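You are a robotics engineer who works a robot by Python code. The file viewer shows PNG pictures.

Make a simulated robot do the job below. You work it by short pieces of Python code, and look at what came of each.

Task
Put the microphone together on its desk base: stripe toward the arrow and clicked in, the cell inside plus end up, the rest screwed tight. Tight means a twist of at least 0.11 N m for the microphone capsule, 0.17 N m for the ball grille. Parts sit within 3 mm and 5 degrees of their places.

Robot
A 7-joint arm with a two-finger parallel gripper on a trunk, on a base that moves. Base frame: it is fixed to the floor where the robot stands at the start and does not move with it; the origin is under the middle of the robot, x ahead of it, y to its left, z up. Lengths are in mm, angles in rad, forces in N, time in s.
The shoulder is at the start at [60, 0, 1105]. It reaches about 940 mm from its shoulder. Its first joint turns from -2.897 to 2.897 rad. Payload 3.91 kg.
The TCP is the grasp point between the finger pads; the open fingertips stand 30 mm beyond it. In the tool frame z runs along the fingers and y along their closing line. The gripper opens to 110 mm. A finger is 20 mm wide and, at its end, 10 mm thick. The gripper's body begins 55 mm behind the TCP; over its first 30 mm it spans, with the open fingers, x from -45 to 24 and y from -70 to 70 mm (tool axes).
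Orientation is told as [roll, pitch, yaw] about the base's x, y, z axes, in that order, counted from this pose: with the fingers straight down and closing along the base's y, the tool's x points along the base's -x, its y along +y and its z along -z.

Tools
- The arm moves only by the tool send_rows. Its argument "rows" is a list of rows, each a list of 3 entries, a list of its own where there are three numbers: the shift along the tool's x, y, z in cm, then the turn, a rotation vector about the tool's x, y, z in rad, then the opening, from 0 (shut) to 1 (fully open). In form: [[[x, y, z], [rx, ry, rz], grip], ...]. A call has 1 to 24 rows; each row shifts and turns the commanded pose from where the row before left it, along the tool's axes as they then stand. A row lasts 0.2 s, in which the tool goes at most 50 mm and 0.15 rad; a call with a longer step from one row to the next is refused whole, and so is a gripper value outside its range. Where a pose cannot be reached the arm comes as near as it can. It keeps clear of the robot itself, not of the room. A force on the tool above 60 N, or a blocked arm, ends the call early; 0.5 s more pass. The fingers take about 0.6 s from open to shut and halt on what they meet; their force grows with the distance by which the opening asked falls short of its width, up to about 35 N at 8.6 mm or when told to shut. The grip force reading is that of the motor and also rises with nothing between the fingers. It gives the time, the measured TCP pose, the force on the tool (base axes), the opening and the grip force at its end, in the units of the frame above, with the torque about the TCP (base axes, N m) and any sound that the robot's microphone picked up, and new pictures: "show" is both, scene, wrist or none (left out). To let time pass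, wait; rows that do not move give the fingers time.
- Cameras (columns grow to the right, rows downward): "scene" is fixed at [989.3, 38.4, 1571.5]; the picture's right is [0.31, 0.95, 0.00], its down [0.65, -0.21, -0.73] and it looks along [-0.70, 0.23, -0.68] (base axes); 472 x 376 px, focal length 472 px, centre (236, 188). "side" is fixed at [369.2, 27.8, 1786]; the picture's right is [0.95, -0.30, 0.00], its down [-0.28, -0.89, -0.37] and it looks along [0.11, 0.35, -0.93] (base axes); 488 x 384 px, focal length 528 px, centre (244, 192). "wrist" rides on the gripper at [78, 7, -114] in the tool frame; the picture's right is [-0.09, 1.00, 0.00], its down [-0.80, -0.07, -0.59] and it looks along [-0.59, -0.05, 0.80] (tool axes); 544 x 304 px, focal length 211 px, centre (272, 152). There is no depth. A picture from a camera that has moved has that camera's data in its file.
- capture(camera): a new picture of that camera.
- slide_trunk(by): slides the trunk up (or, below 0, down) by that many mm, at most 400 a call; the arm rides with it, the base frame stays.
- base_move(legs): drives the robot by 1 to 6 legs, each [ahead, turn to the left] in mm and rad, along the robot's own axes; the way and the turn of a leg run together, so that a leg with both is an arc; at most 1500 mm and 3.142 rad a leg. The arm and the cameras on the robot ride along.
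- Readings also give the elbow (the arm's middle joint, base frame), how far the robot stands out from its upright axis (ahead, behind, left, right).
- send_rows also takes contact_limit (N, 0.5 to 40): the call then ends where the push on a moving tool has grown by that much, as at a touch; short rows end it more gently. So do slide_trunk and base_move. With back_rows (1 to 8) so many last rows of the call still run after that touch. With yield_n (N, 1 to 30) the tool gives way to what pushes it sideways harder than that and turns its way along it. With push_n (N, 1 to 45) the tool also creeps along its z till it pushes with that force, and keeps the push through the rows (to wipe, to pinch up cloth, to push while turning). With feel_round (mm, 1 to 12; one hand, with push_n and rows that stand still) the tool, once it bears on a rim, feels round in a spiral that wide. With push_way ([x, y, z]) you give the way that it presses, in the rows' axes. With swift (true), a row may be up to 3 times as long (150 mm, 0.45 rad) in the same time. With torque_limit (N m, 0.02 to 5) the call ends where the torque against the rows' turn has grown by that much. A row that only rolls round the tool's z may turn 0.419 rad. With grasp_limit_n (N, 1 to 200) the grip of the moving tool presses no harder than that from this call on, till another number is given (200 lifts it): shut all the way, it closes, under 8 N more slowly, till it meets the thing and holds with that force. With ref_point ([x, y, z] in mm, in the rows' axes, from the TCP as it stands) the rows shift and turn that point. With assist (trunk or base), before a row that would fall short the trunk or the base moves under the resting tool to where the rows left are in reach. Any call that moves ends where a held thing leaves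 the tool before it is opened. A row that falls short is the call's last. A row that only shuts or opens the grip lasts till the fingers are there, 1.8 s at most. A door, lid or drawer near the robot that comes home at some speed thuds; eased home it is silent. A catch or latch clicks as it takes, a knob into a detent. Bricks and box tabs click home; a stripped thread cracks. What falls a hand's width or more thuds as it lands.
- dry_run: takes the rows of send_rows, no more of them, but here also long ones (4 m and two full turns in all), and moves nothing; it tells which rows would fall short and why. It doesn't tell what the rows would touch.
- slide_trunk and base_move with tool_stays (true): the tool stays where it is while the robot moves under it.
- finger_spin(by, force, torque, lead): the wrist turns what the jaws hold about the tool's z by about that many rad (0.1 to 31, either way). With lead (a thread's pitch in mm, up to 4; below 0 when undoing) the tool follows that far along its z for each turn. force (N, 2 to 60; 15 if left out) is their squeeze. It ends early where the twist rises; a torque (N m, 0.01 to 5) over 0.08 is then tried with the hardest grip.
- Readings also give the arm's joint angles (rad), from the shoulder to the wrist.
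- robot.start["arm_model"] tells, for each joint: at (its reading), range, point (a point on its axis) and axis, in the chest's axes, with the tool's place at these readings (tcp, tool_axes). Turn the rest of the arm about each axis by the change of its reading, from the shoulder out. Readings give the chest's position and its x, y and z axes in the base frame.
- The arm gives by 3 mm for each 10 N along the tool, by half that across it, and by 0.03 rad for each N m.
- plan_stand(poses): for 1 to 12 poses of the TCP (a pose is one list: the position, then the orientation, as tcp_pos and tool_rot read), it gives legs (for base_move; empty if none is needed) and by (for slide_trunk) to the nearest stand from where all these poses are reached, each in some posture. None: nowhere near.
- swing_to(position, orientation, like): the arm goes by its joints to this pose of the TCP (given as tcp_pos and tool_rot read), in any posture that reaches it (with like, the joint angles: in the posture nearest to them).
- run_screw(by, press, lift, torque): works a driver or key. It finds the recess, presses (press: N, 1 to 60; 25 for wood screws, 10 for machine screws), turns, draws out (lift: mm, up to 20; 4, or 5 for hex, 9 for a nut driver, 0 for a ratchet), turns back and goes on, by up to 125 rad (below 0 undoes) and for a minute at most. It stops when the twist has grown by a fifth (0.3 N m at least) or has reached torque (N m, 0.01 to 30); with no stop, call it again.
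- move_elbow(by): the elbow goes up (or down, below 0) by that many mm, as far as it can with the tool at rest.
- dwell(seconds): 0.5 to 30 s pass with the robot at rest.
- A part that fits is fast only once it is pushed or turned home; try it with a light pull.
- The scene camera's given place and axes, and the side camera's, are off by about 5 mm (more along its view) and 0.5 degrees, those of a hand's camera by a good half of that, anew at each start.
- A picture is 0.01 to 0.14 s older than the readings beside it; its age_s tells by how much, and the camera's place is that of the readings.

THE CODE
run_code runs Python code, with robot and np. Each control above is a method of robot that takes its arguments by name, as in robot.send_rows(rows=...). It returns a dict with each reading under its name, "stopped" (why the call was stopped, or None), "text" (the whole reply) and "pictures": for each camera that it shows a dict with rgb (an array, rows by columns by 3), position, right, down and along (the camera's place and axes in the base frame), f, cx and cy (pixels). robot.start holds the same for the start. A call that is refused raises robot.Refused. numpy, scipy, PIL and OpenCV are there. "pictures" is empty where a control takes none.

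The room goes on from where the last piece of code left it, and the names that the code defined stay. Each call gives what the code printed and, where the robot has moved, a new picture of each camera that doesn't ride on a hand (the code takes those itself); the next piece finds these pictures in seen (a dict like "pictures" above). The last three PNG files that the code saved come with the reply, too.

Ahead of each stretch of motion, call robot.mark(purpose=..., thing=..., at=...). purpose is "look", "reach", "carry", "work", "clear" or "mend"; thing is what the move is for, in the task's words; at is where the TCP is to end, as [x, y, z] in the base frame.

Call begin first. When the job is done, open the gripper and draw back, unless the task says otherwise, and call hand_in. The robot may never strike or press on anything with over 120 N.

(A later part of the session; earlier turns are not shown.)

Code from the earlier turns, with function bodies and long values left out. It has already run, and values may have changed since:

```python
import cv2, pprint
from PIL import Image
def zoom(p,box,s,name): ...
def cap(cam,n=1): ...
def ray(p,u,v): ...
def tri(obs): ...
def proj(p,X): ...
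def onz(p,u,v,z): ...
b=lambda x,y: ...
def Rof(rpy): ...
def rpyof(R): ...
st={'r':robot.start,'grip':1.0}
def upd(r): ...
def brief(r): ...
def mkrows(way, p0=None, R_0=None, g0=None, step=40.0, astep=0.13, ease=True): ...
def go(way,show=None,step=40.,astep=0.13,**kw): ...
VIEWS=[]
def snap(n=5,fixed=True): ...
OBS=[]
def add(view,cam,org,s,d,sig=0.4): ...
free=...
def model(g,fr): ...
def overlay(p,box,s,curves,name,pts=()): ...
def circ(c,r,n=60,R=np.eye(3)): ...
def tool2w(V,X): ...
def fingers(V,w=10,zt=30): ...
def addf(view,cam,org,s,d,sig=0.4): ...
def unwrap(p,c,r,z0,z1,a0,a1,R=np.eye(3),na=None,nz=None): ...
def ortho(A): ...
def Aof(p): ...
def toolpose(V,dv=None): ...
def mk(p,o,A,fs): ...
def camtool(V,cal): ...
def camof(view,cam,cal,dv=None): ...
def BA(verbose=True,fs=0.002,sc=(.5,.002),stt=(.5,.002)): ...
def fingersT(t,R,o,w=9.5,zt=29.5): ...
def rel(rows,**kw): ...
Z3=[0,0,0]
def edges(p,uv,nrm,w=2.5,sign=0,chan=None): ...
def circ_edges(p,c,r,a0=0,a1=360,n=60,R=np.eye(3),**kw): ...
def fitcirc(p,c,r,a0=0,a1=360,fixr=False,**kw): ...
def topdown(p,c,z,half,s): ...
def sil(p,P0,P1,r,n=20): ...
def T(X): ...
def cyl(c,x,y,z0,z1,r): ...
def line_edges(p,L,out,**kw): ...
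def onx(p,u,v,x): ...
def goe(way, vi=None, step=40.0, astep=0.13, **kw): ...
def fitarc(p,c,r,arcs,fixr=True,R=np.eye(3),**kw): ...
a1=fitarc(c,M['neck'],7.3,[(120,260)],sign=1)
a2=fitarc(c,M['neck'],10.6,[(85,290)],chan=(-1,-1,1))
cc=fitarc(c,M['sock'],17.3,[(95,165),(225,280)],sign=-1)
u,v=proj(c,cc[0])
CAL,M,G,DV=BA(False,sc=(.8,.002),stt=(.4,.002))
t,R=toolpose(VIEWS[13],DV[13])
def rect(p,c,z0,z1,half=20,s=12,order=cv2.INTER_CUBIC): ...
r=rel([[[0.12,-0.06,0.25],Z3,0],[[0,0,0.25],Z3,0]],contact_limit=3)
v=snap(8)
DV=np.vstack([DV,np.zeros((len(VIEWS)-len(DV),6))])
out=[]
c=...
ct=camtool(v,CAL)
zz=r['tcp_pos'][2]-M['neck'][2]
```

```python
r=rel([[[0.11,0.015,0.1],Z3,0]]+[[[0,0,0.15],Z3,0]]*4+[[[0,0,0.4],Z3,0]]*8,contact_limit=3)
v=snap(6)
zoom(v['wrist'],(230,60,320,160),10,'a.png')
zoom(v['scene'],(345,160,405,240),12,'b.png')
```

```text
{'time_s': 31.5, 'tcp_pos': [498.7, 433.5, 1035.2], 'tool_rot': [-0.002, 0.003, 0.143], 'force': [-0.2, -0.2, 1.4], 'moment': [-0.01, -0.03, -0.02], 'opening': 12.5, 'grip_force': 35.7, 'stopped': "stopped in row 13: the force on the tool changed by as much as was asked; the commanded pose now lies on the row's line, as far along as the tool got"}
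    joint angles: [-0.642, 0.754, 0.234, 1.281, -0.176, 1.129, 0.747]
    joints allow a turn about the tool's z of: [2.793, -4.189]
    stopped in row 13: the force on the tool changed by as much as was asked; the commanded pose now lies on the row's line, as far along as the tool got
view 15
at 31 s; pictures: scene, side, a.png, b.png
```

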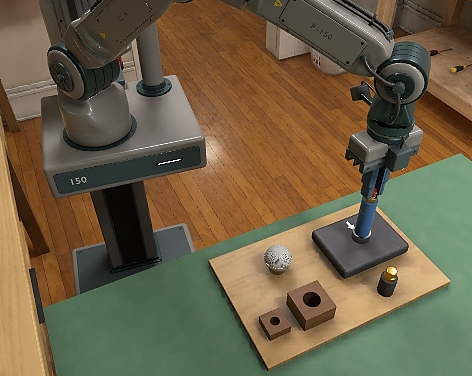

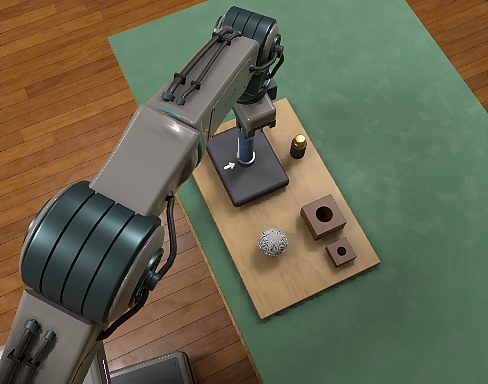

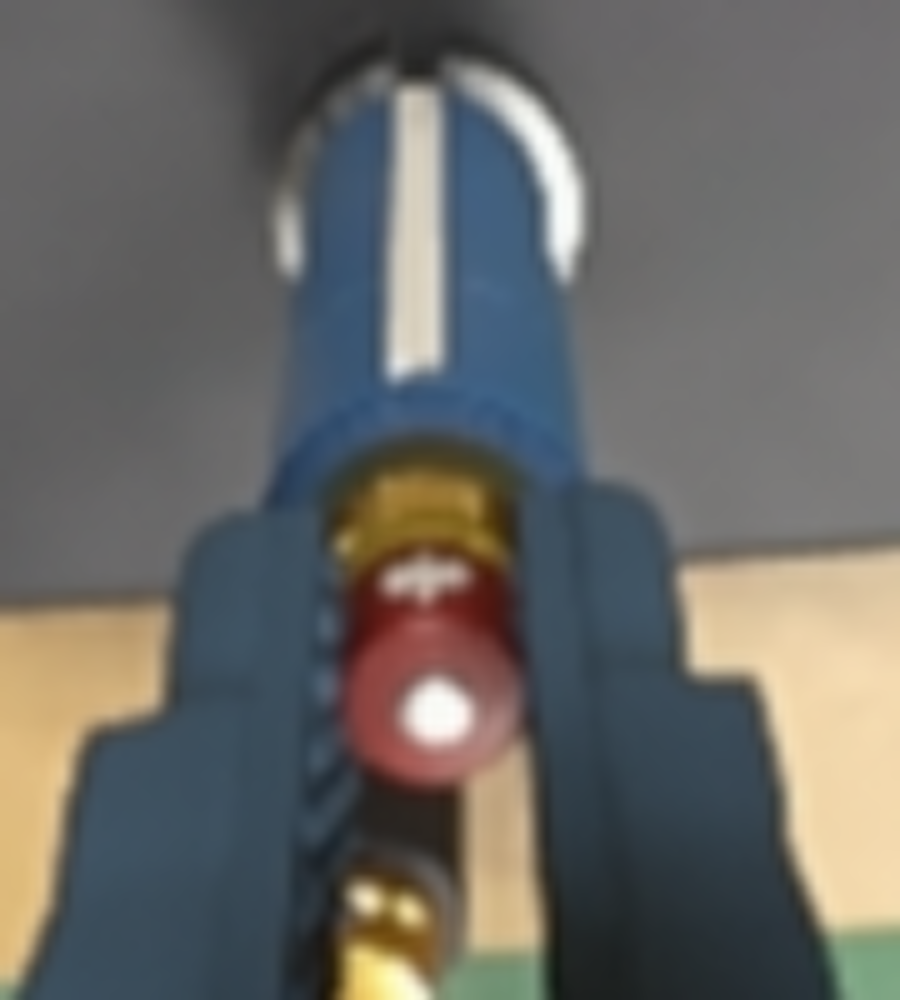

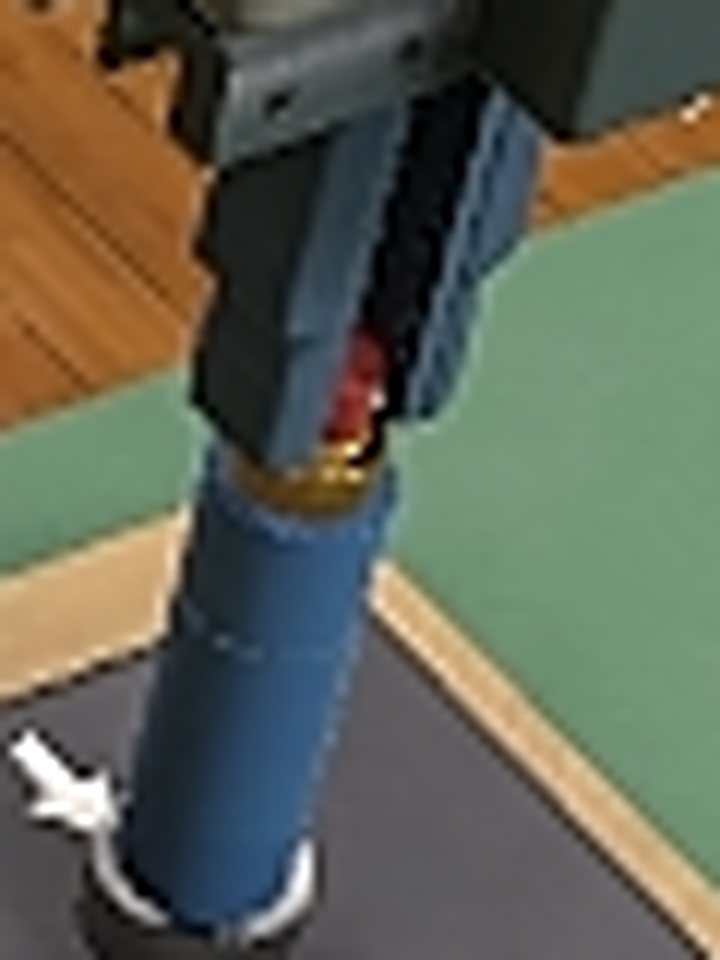

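```python
robot.mark(purpose='clear',thing='cell',at=[499,433,1060])
r=rel([[Z3,Z3,0.2],[Z3,Z3,0.24],[[0,0,-1.2],Z3,0.3],[[0,0,-1.5],Z3,0.36]])
v=snap(6)
zoom(v['wrist'],(220,40,330,160),9,'a.png')
robot.mark(purpose='reach',thing='microphone capsule',at=[603,430,907])
r=go([((545,432,1062),(0,0,0.143),0.42),((590,430,1015),(0,0,0.143),0.45),((602.3,429.9,960),(0,0,0.143),0.45,30)])
v=snap(8)
zoom(v['wrist'],(210,40,340,170),8,'b.png')
zoom(v['scene'],(340,170,420,310),8,'c.png')
```

```text
{'time_s': 33.0, 'tcp_pos': [496.5, 433.7, 1060.9], 'tool_rot': [-0.002, 0.003, 0.143], 'force': [-0.1, -0.5, 0.2], 'moment': [-0.05, -0.01, 0.01], 'opening': 39.5, 'grip_force': 0.1, 'stopped': None}
    joint angles: [-0.644, 0.728, 0.237, 1.251, -0.169, 1.185, 0.744]
    joints allow a turn about the tool's z of: [2.793, -4.189]
view 16
{'time_s': 34.6, 'tcp_pos': [602.9, 428.2, 961.1], 'tool_rot': [-0.001, -0.002, 0.144], 'force': [0.4, 0.0, 0.7], 'moment': [0.01, -0.03, 0.02], 'opening': 49.9, 'grip_force': 0.1, 'stopped': None}
    joint angles: [-0.586, 1.072, 0.201, 0.873, -0.19, 1.211, 0.607]
    joints allow a turn about the tool's z of: [2.618, -3.84]
view 17
at 35 s; pictures: scene, side, a.png, b.png, c.png
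```

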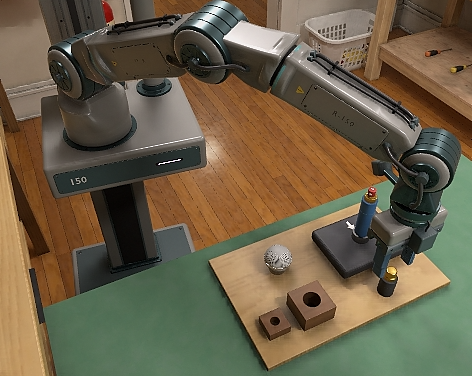

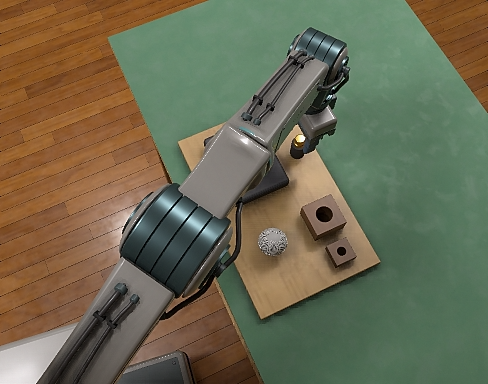

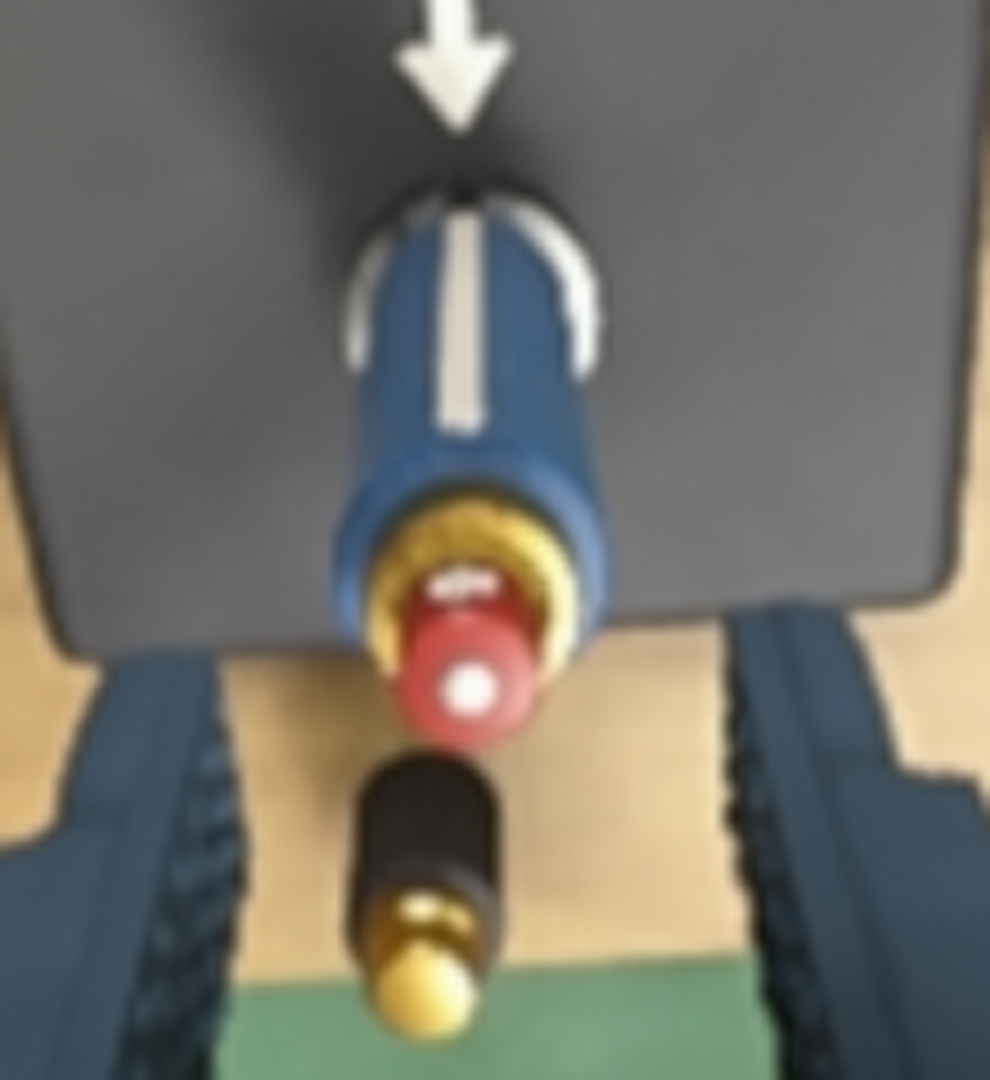

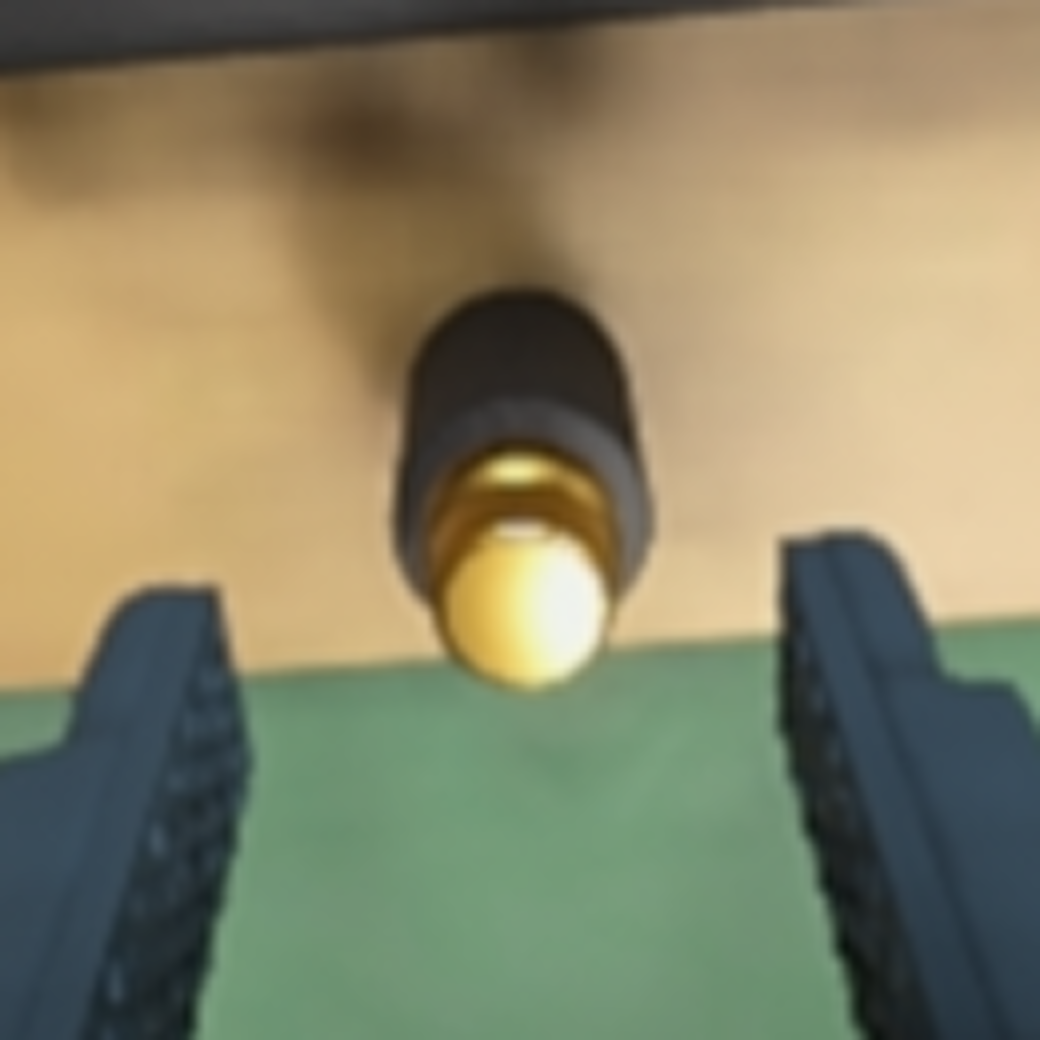

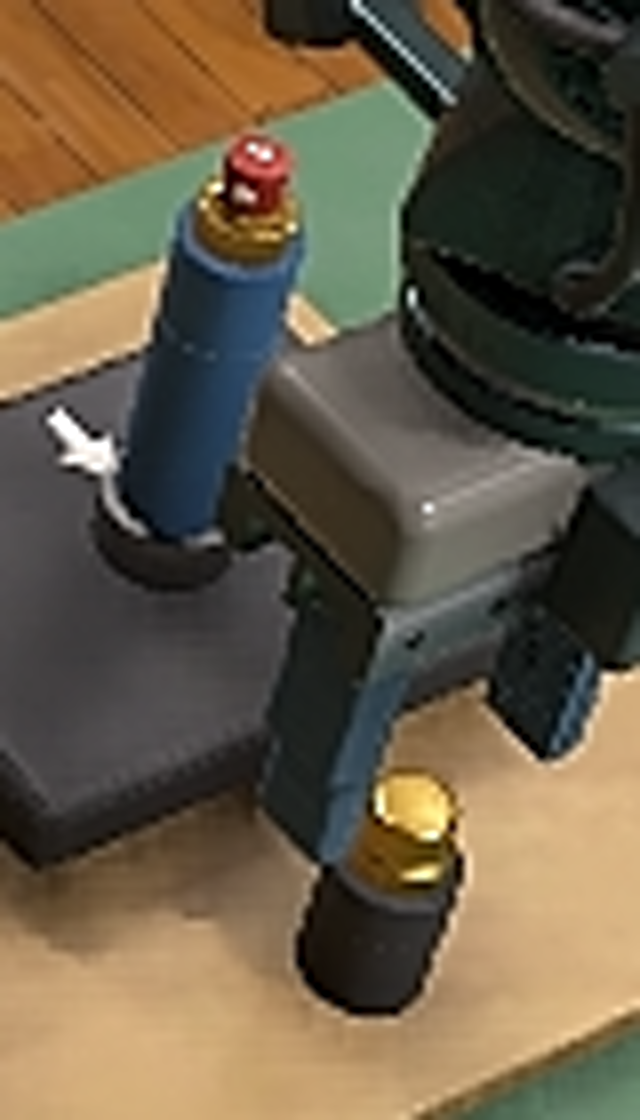

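```python
add(17,'wrist',(210,40),8,dict(caps=(526,607)))
add(16,'wrist',(220,40),9,dict(caps=(426,993),atip=(458,137)))
DV=np.vstack([DV,np.zeros((len(VIEWS)-len(DV),6))])
c=camof(16,'wrist',CAL);cc=fitarc(c,M['neck'],10.6,[(85,290)],chan=(-1,-1,1));print(cc);u,v=proj(c,cc[0]);OBS.append((16,'wrist','neck',u,v,0.4))
free['capb']=(603,430,862.5)
for vw,cam,arc in((17,'wrist',(105,270)),(1,'wrist',(160,300)),(16,'wrist',(110,250)),(0,'scene',(-120,30)),(0,'side',(165,315))):
    c=camof(vw,cam,CAL,DV[vw]); print(vw,cam,fitarc(c,(603.3,429.9,G['bz']+.7),13.5,[arc],fixr=False,sign=1),fitarc(c,(603.3,429.9,G['bz']+.7),13.6,[arc],sign=1))
del free['capb']
CAL,M,G,DV=BA(False,sc=(.8,.002),stt=(.4,.002))
t,R=toolpose(VIEWS[17],DV[17]);print(t,rpyof(R),M['caps'],M['neck'],G['bz'],'caps in tool',R.T@(M['caps']-t))
k=M['caps']
def prof(c,k,pr):
    out=[]
    for z0,z1,r in pr: out+=[circ((k[0],k[1],z0),r),circ((k[0],k[1],z1),r)]+sil(c,(k[0],k[1],z0),(k[0],k[1],z1),r)
    return out
PR=[(863,901,13.6),(901,910,10.6),(910,920.2,9)]
c=camof(17,'wrist',CAL,DV[17]);overlay(c,(250,65,300,135),15,prof(c,k,PR),'a.png')
c=camof(1,'wrist',CAL,DV[1]);overlay(c,(405,65,465,110),18,prof(c,k,PR),'b.png')
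c=camof(0,'scene',CAL);overlay(c,(368,260,408,302),24,prof(c,k,PR),'c.png')
```

```text
(array([ 498.54,  433.3 , 1001.33]), 10.6, 0.28)
17 wrist (array([603.61, 429.83, 863.24]), 14.01, 0.09) (array([603.09, 429.79, 863.24]), 13.6, 0.16)
1 wrist (array([602.59, 429.29, 863.24]), 13.72, 0.14) (array([602.52, 429.19, 863.24]), 13.6, 0.15)
16 wrist (array([601.92, 430.26, 863.24]), 13.19, 0.13) (array([602.44, 430.22, 863.24]), 13.6, 0.16)
0 scene (array([603.71, 429.11, 863.24]), 14.0, 0.21) (array([604.09, 428.78, 863.24]), 13.6, 0.23)
0 side (array([602.78, 429.4 , 863.24]), 14.13, 0.24) (array([602.46, 428.83, 863.24]), 13.6, 0.29)
cost 94.33065413255716 116
[602.8316 428.0747 961.087 ] [-0.001  -0.0025  0.1438] [603.6227 430.3849 919.8472] [ 498.684   432.238  1001.2715] 862.5618533583785 caps in tool [-1.0128  2.2153 41.2402]
at 35 s; pictures: a.png, b.png, c.png
```

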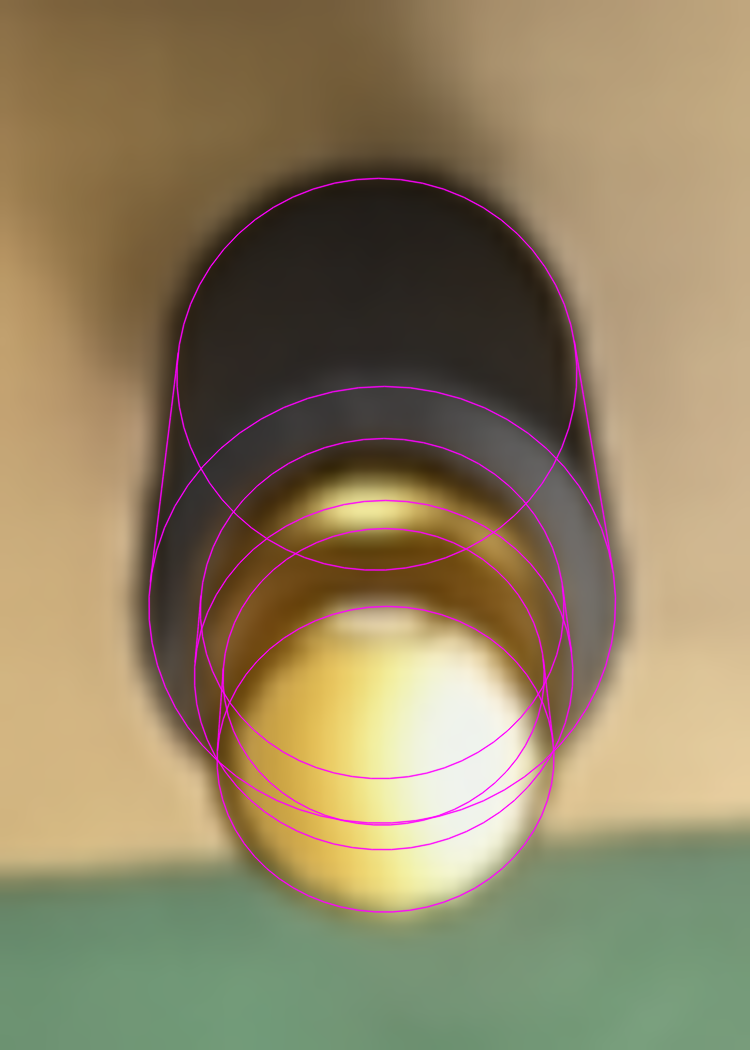

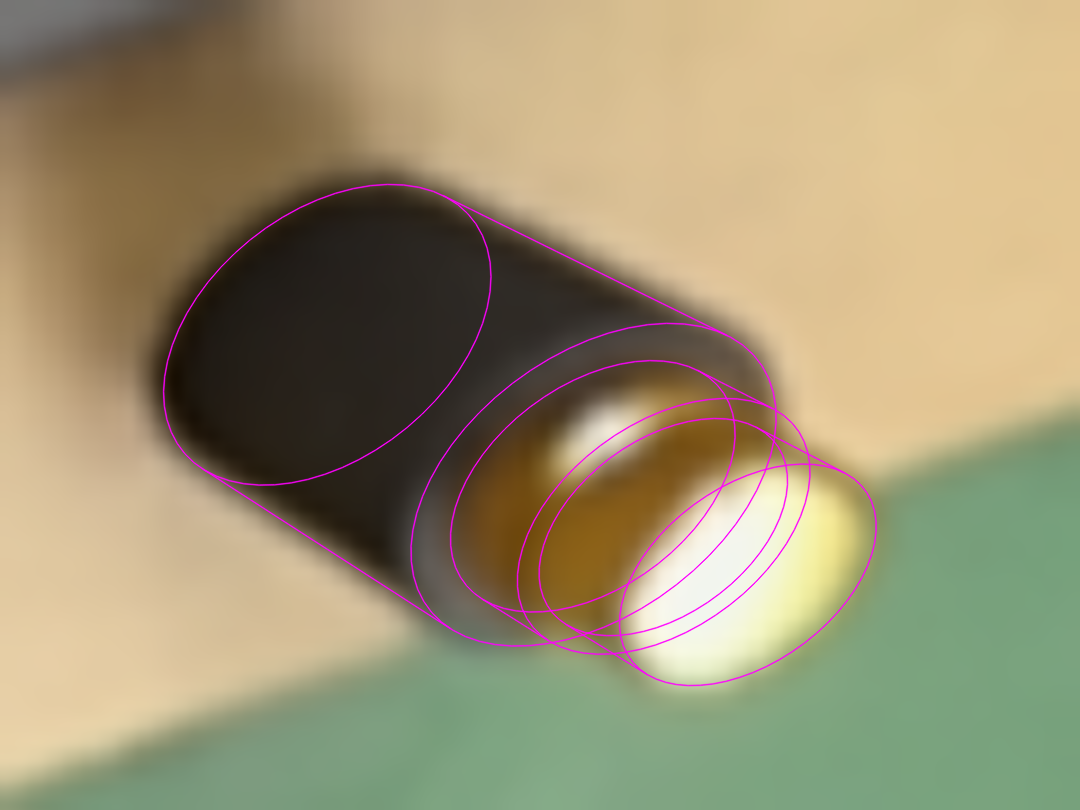

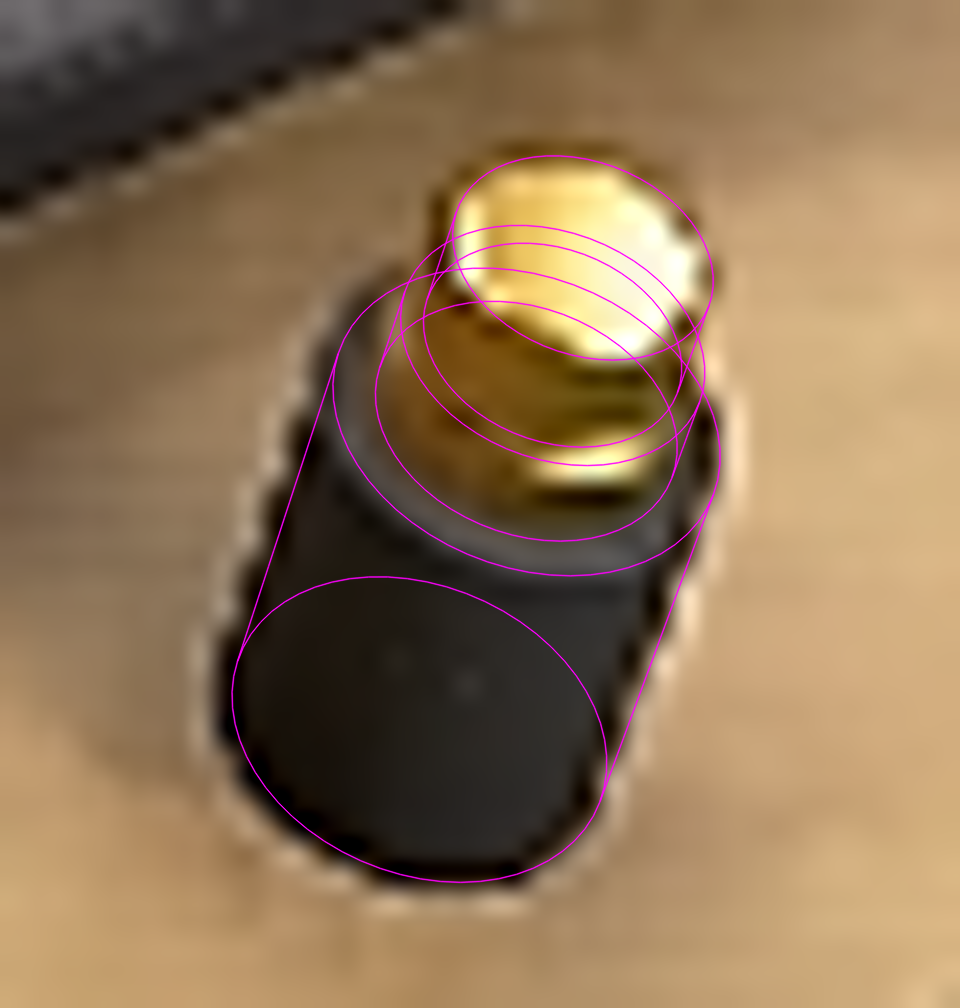

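```python
r=goe([((603.6,430.1,942),(0,0,0.6),0.43),((603.6,430.1,920),(0,0,0.72),0.4,12)],17)
v=snap(8)
DV=np.vstack([DV,np.zeros((len(VIEWS)-len(DV),6))])
ct=camtool(v,CAL);zz=r['tcp_pos'][2]
print(zz,fitarc(ct,(0,0,zz-863.2),14.0,[(-75,75)],sign=1),fitarc(ct,(0,0,zz-863.2),14.0,[(-75,75)],fixr=False,sign=1))
PR=[(zz-863,zz-901,14.1),(zz-901,zz-909,10.6),(zz-909,zz-920,9)]
overlay(ct,(235,70,310,175),11,prof(ct,(0,0),PR),'a.png')
zoom(v['scene'],(340,170,440,310),8,'b.png')
```

```text
{'time_s': 36.4, 'tcp_pos': [602.6, 431.6, 918.5], 'tool_rot': [-0.003, 0.001, 0.717], 'force': [-0.7, 0.3, -0.5], 'moment': [0.0, 0.02, -0.03], 'opening': 43.6, 'grip_force': 0.0, 'stopped': None}
    joint angles: [-0.553, 1.138, 0.291, 0.88, -0.291, 1.155, 0.082]
    joints allow a turn about the tool's z of: [3.316, -3.316]
view 18
918.5 (array([ 0.75, -1.05, 55.3 ]), 14.0, 0.05) (array([ 0.64, -1.05, 55.3 ]), 14.1, 0.05)
at 36 s; pictures: scene, side, a.png, b.png
```

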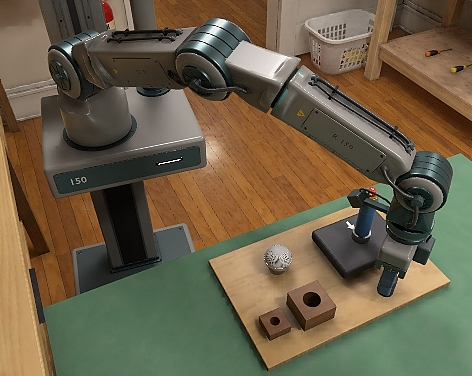

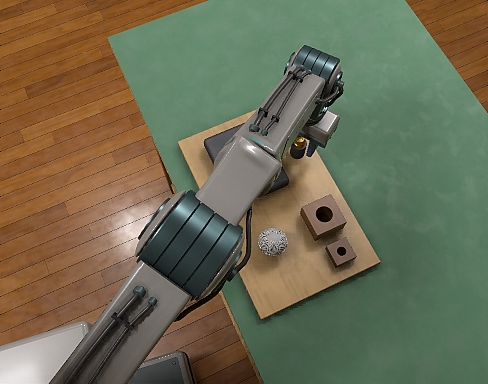

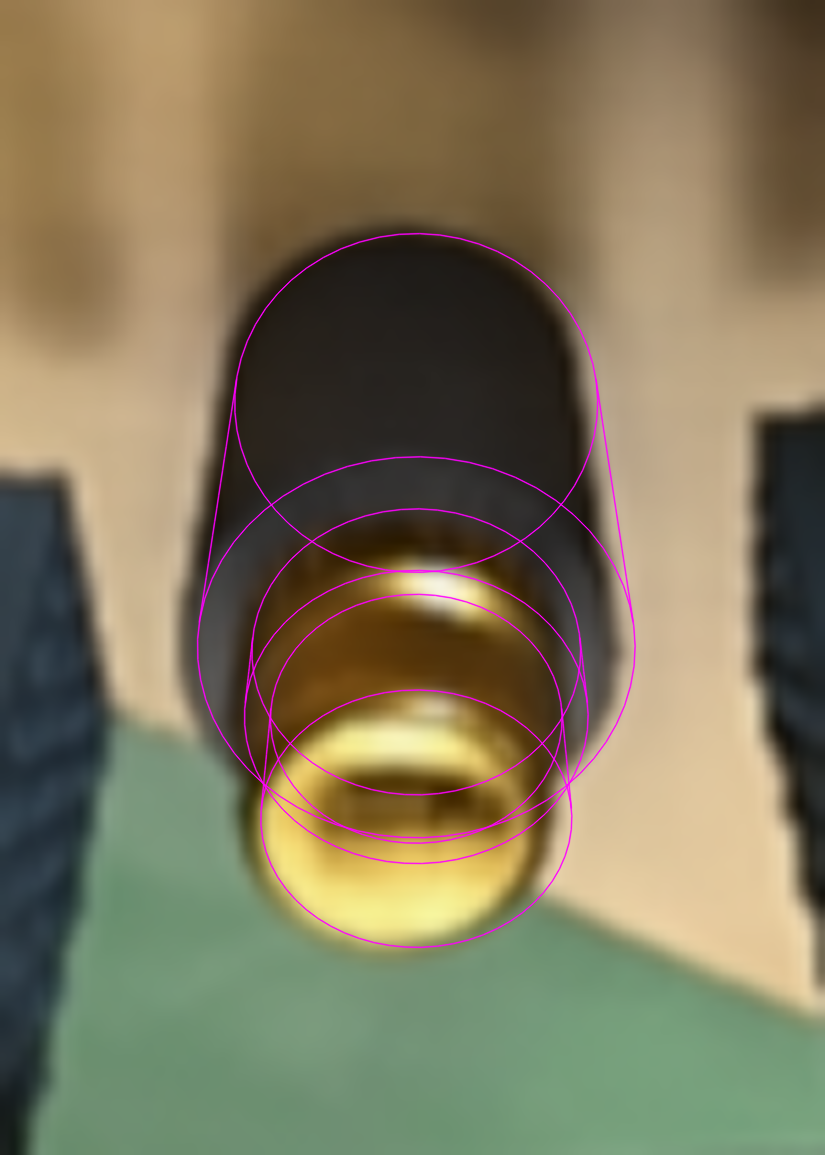

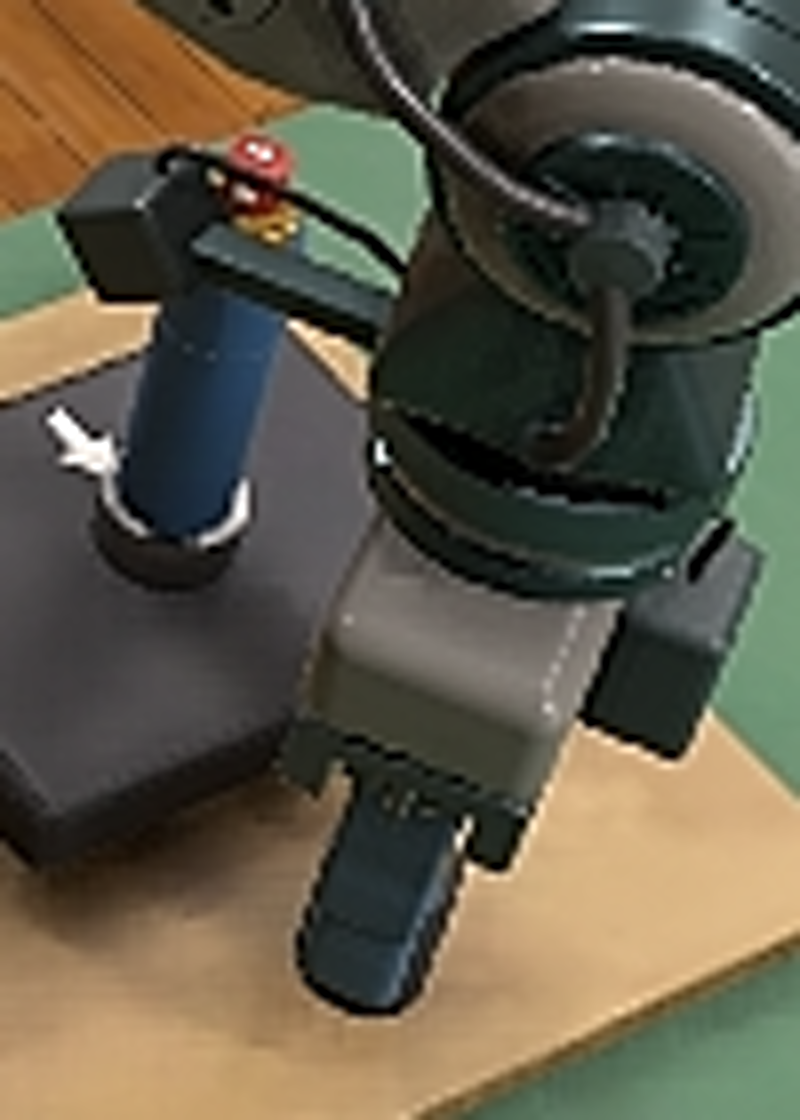

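```python
r=rel([[[0.02,-0.12,0.8],Z3,0.37],[[0,0,0.65],Z3,0.33],[Z3,Z3,0.33],[Z3,Z3,0.0],[Z3,Z3,0.0],[Z3,Z3,0.0]])
v=snap(8)
DV=np.vstack([DV,np.zeros((len(VIEWS)-len(DV),6))])
ct=camtool(v,CAL);zz=r['tcp_pos'][2];ZC=zz
print(zz,fitarc(ct,(0,0,zz-863.2),14.1,[(-60,60)],sign=1))
PR=[(zz-863,zz-901,14.1),(zz-901,zz-909,10.6),(zz-909,zz-920,9)]
overlay(ct,(235,75,310,180),11,prof(ct,(0,0),PR),'a.png')
```

```text
{'time_s': 38.1, 'tcp_pos': [603.8, 429.9, 904.6], 'tool_rot': [-0.003, 0.002, 0.717], 'force': [0.0, -0.1, -0.2], 'moment': [-0.02, 0.02, 0.01], 'opening': 28.0, 'grip_force': 34.8, 'stopped': None}
    mean force: [-0.29, 0.14, 0.2]
    joint angles: [-0.553, 1.162, 0.288, 0.871, -0.291, 1.141, 0.08]
    joints allow a turn about the tool's z of: [3.316, -3.316]
view 19
904.6 (array([ 1.07,  0.29, 41.4 ]), 14.1, 0.05)
at 38 s; pictures: scene, side, a.png
```

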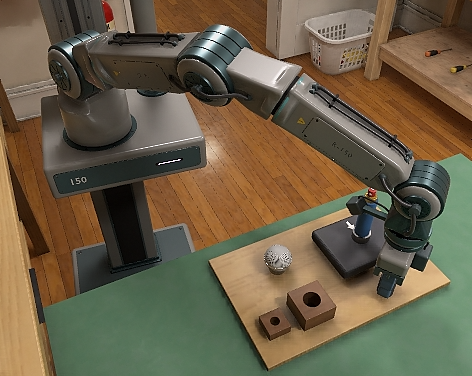

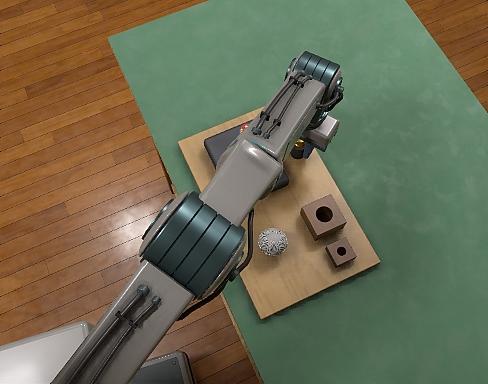

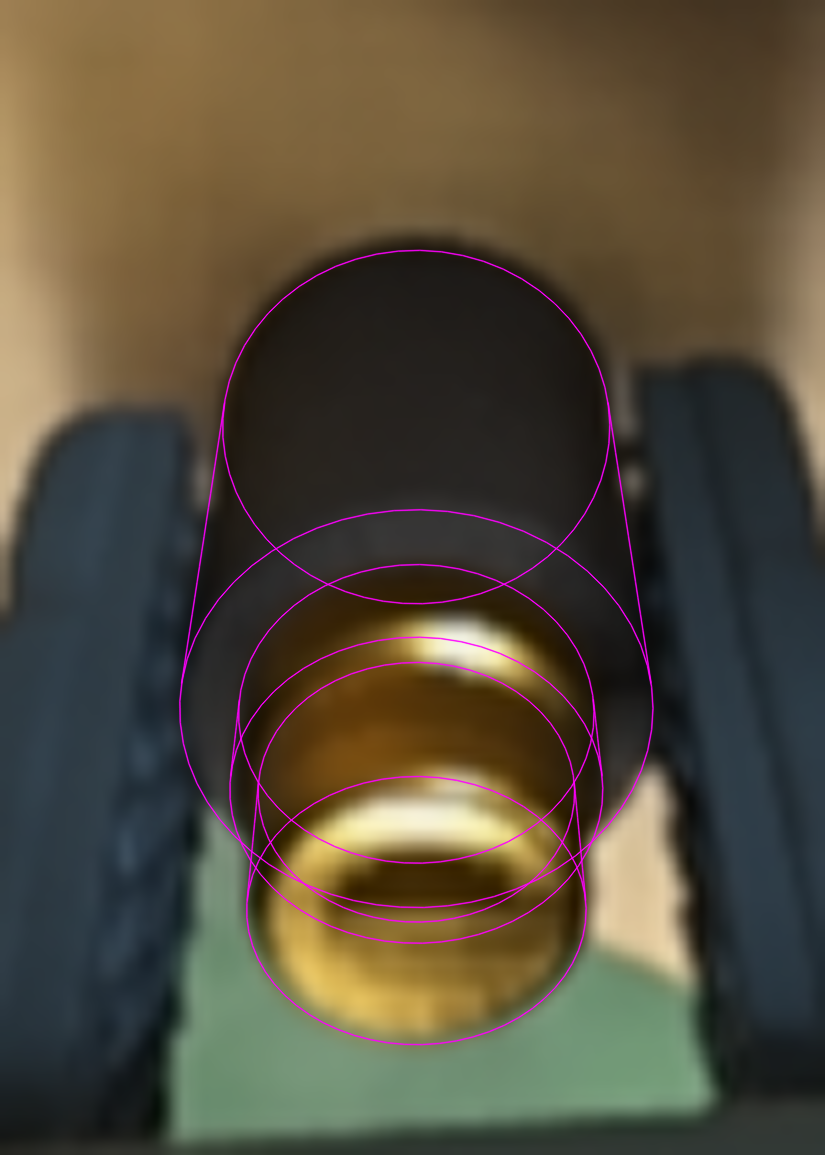

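```python
robot.mark(purpose='carry',thing='microphone capsule',at=[498.7,432.2,1040])
p=st['r']['tcp_pos']
r=go([((p[0],p[1],925),(0,0,0.75),0,20),((588,430,1010),(0,0,1.1),0),((545,431,1074),(0,0,1.45),0),((506,432.2,1076),(0,0,1.68),0,25),((499.7,432.2,1069),(0,0,1.71),0,10)])
v=snap(8)
DV=np.vstack([DV,np.zeros((len(VIEWS)-len(DV),6))])
zoom(v['wrist'],(220,30,330,160),9,'a.png')
zoom(v['scene'],(345,150,405,230),13,'b.png')
zoom(v['side'],(215,100,285,175),13,'c.png')
```

```text
{'time_s': 40.8, 'tcp_pos': [500.3, 431.0, 1068.3], 'tool_rot': [0.005, -0.005, 1.709], 'force': [0.0, 0.0, -0.3], 'moment': [0.0, -0.03, -0.01], 'opening': 28.0, 'grip_force': 34.8, 'stopped': None}
    joint angles: [-0.459, 0.771, 0.559, 1.237, -0.394, 1.237, -0.696]
    joints allow a turn about the tool's z of: [4.363, -2.618]
view 20
at 41 s; pictures: scene, side, a.png, b.png, c.png
```

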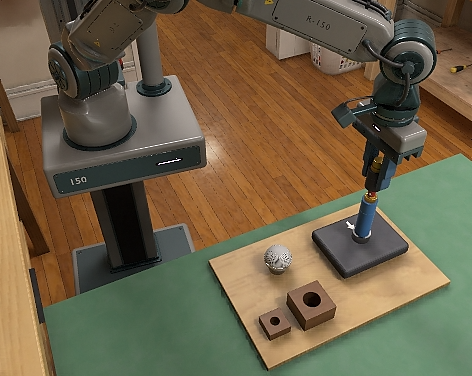

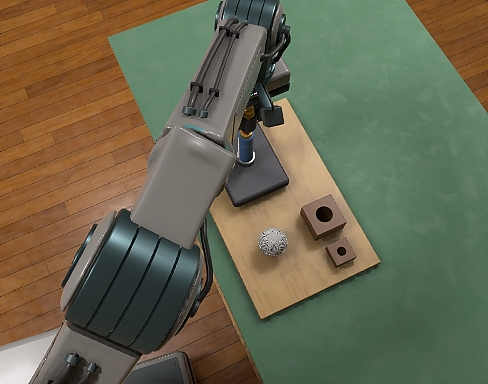

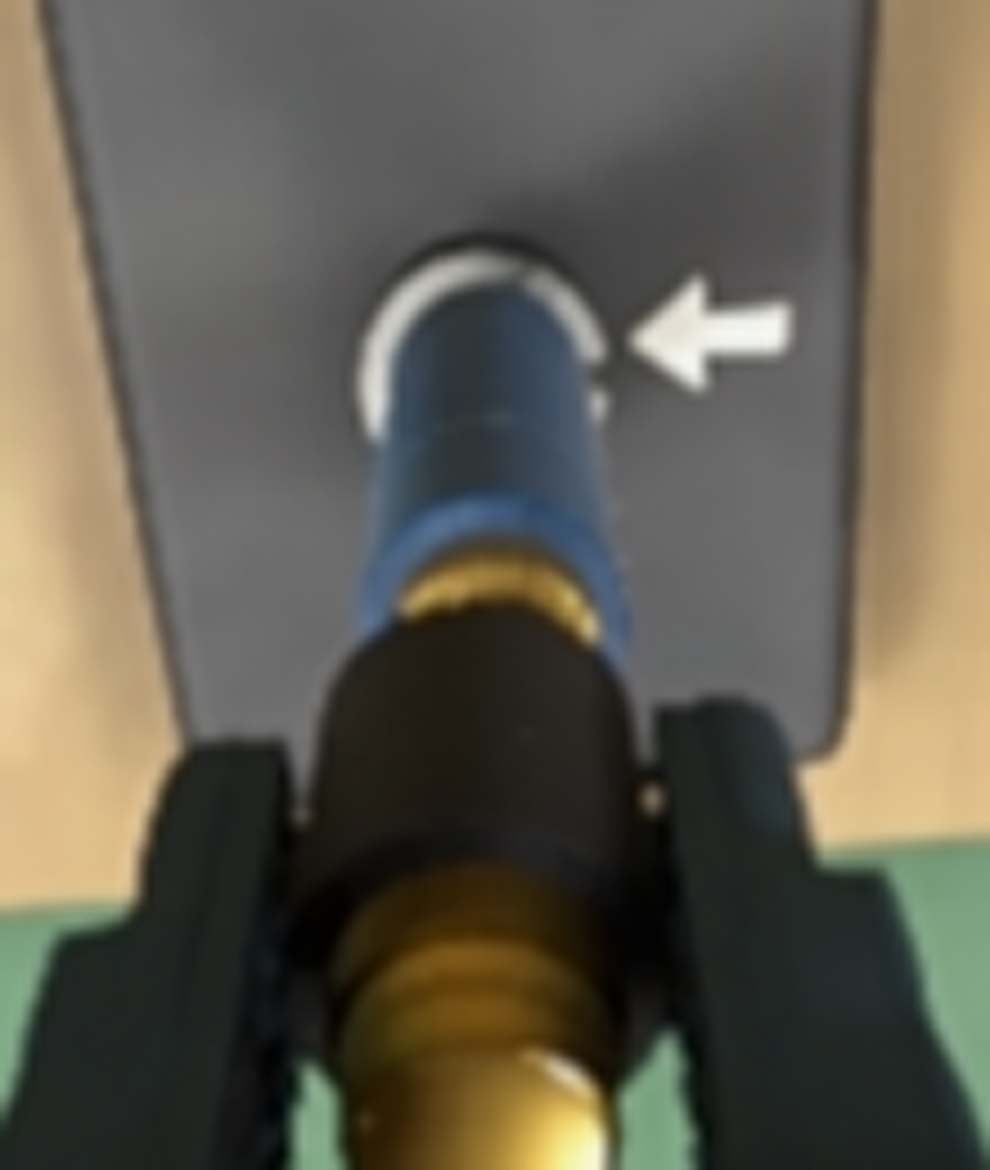

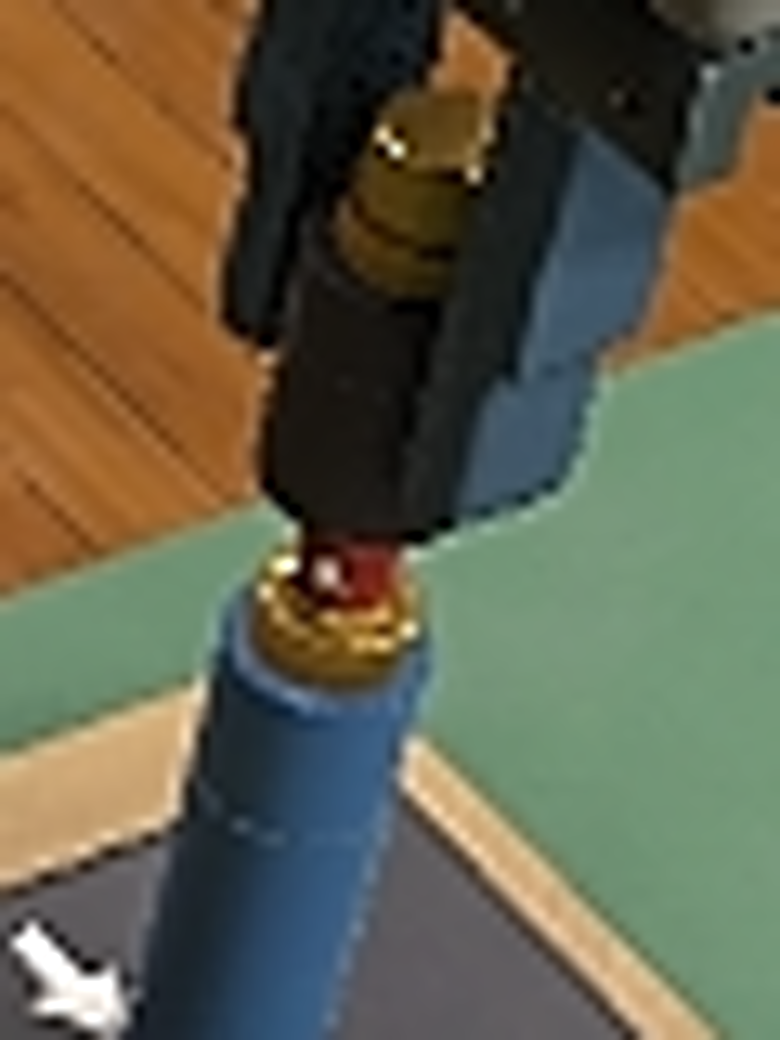

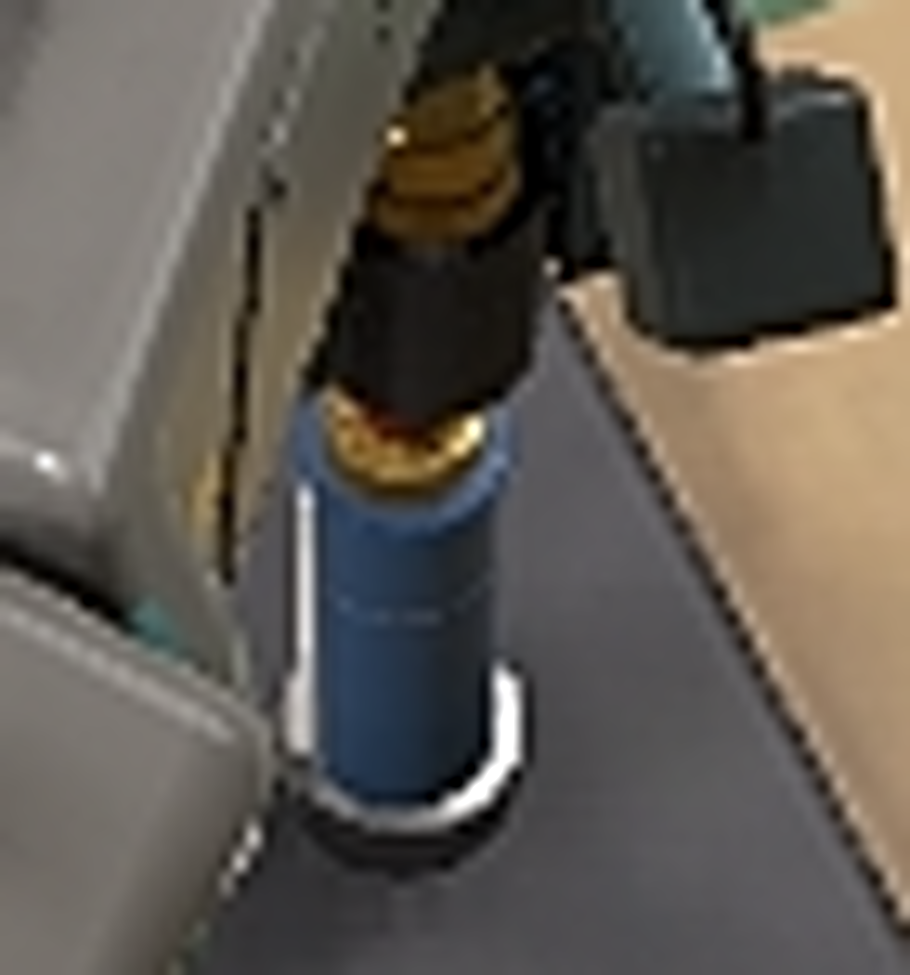

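```python
add(20,'wrist',(220,30),9,dict(atail=(790,329),atip=(624,341)))
c=camof(20,'wrist',CAL)
cc=fitarc(c,M['sock'],17.3,[(200,380)],sign=-1);print(cc);u,v=proj(c,cc[0]);OBS.append((20,'wrist','sock',u,v,0.25))
cc=fitarc(c,M['neck'],10.6,[(220,335)],chan=(-1,-1,1));print(cc);u,v=proj(c,cc[0]);OBS.append((20,'wrist','neck',u,v,0.5))
CAL,M,G,DV=BA(False,sc=(.8,.002),stt=(.4,.002))
t,R=toolpose(VIEWS[20],DV[20]);print(t,rpyof(R),M['neck'],M['sock'],'neck in tool',R.T@(M['neck']-t),CAL['wrist'])
ct=camtool(VIEWS[20],CAL)
print('caps',fitarc(ct,(0.8,0,41.6),14.1,[(-80,80)],sign=1),fitarc(camtool(VIEWS[19],CAL),(0.8,0,41.6),14.1,[(-60,60)],sign=1))
def rects(vw,cams,z0,z1,cen,s=10,lines=(-14,0,14),half=24):
    out=[]
    for cam in cams:
        c=camof(vw,cam,CAL,DV[vw]); im,a,z,e=rect(c,cen,z0,z1,half=half,s=s); im=im.copy(); print(cam,e)
        for x in lines: im[::4,int((x+half)*s)]=(255,0,255)
        out.append(im)
    return np.hstack(out)
Image.fromarray(rects(20,('scene','side','wrist'),950,1070,M['neck'],9)).save('a.png')
c=camof(20,'wrist',CAL,DV[20])
overlay(c,(240,50,310,140),12,cyl(c,.4,0.2,3.6,42,14.1)+[circ(M['neck'],10.6),circ(M['neck']-(0,0,9),14),circ(M['sock'],17.3)],'b.png')
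```

```text
(array([498.6 , 432.55, 908.29]), 17.3, 0.11)
(array([ 498.18,  432.69, 1001.27]), 10.6, 0.29)
cost 100.81800607074094 120
[ 500.4624  431.0697 1068.1108] [ 0.0033 -0.006   1.7113] [ 498.4185  432.2515 1001.7188] [498.5992 432.4798 908.4665] neck in tool [-1.059   1.6392 66.4053] [-2.7828 -0.3637  1.2363  0.003  -0.0035 -0.0013 -0.0007]
caps (array([ 1.01,  0.26, 41.6 ]), 14.1, 0.2) (array([ 1.03,  0.28, 41.6 ]), 14.1, 0.05)
scene [0.6288 0.7776 0.    ]
side [ 0.9511 -0.3089  0.    ]
wrist [0.9965 0.0836 0.    ]
at 41 s; pictures: a.png, b.png
```

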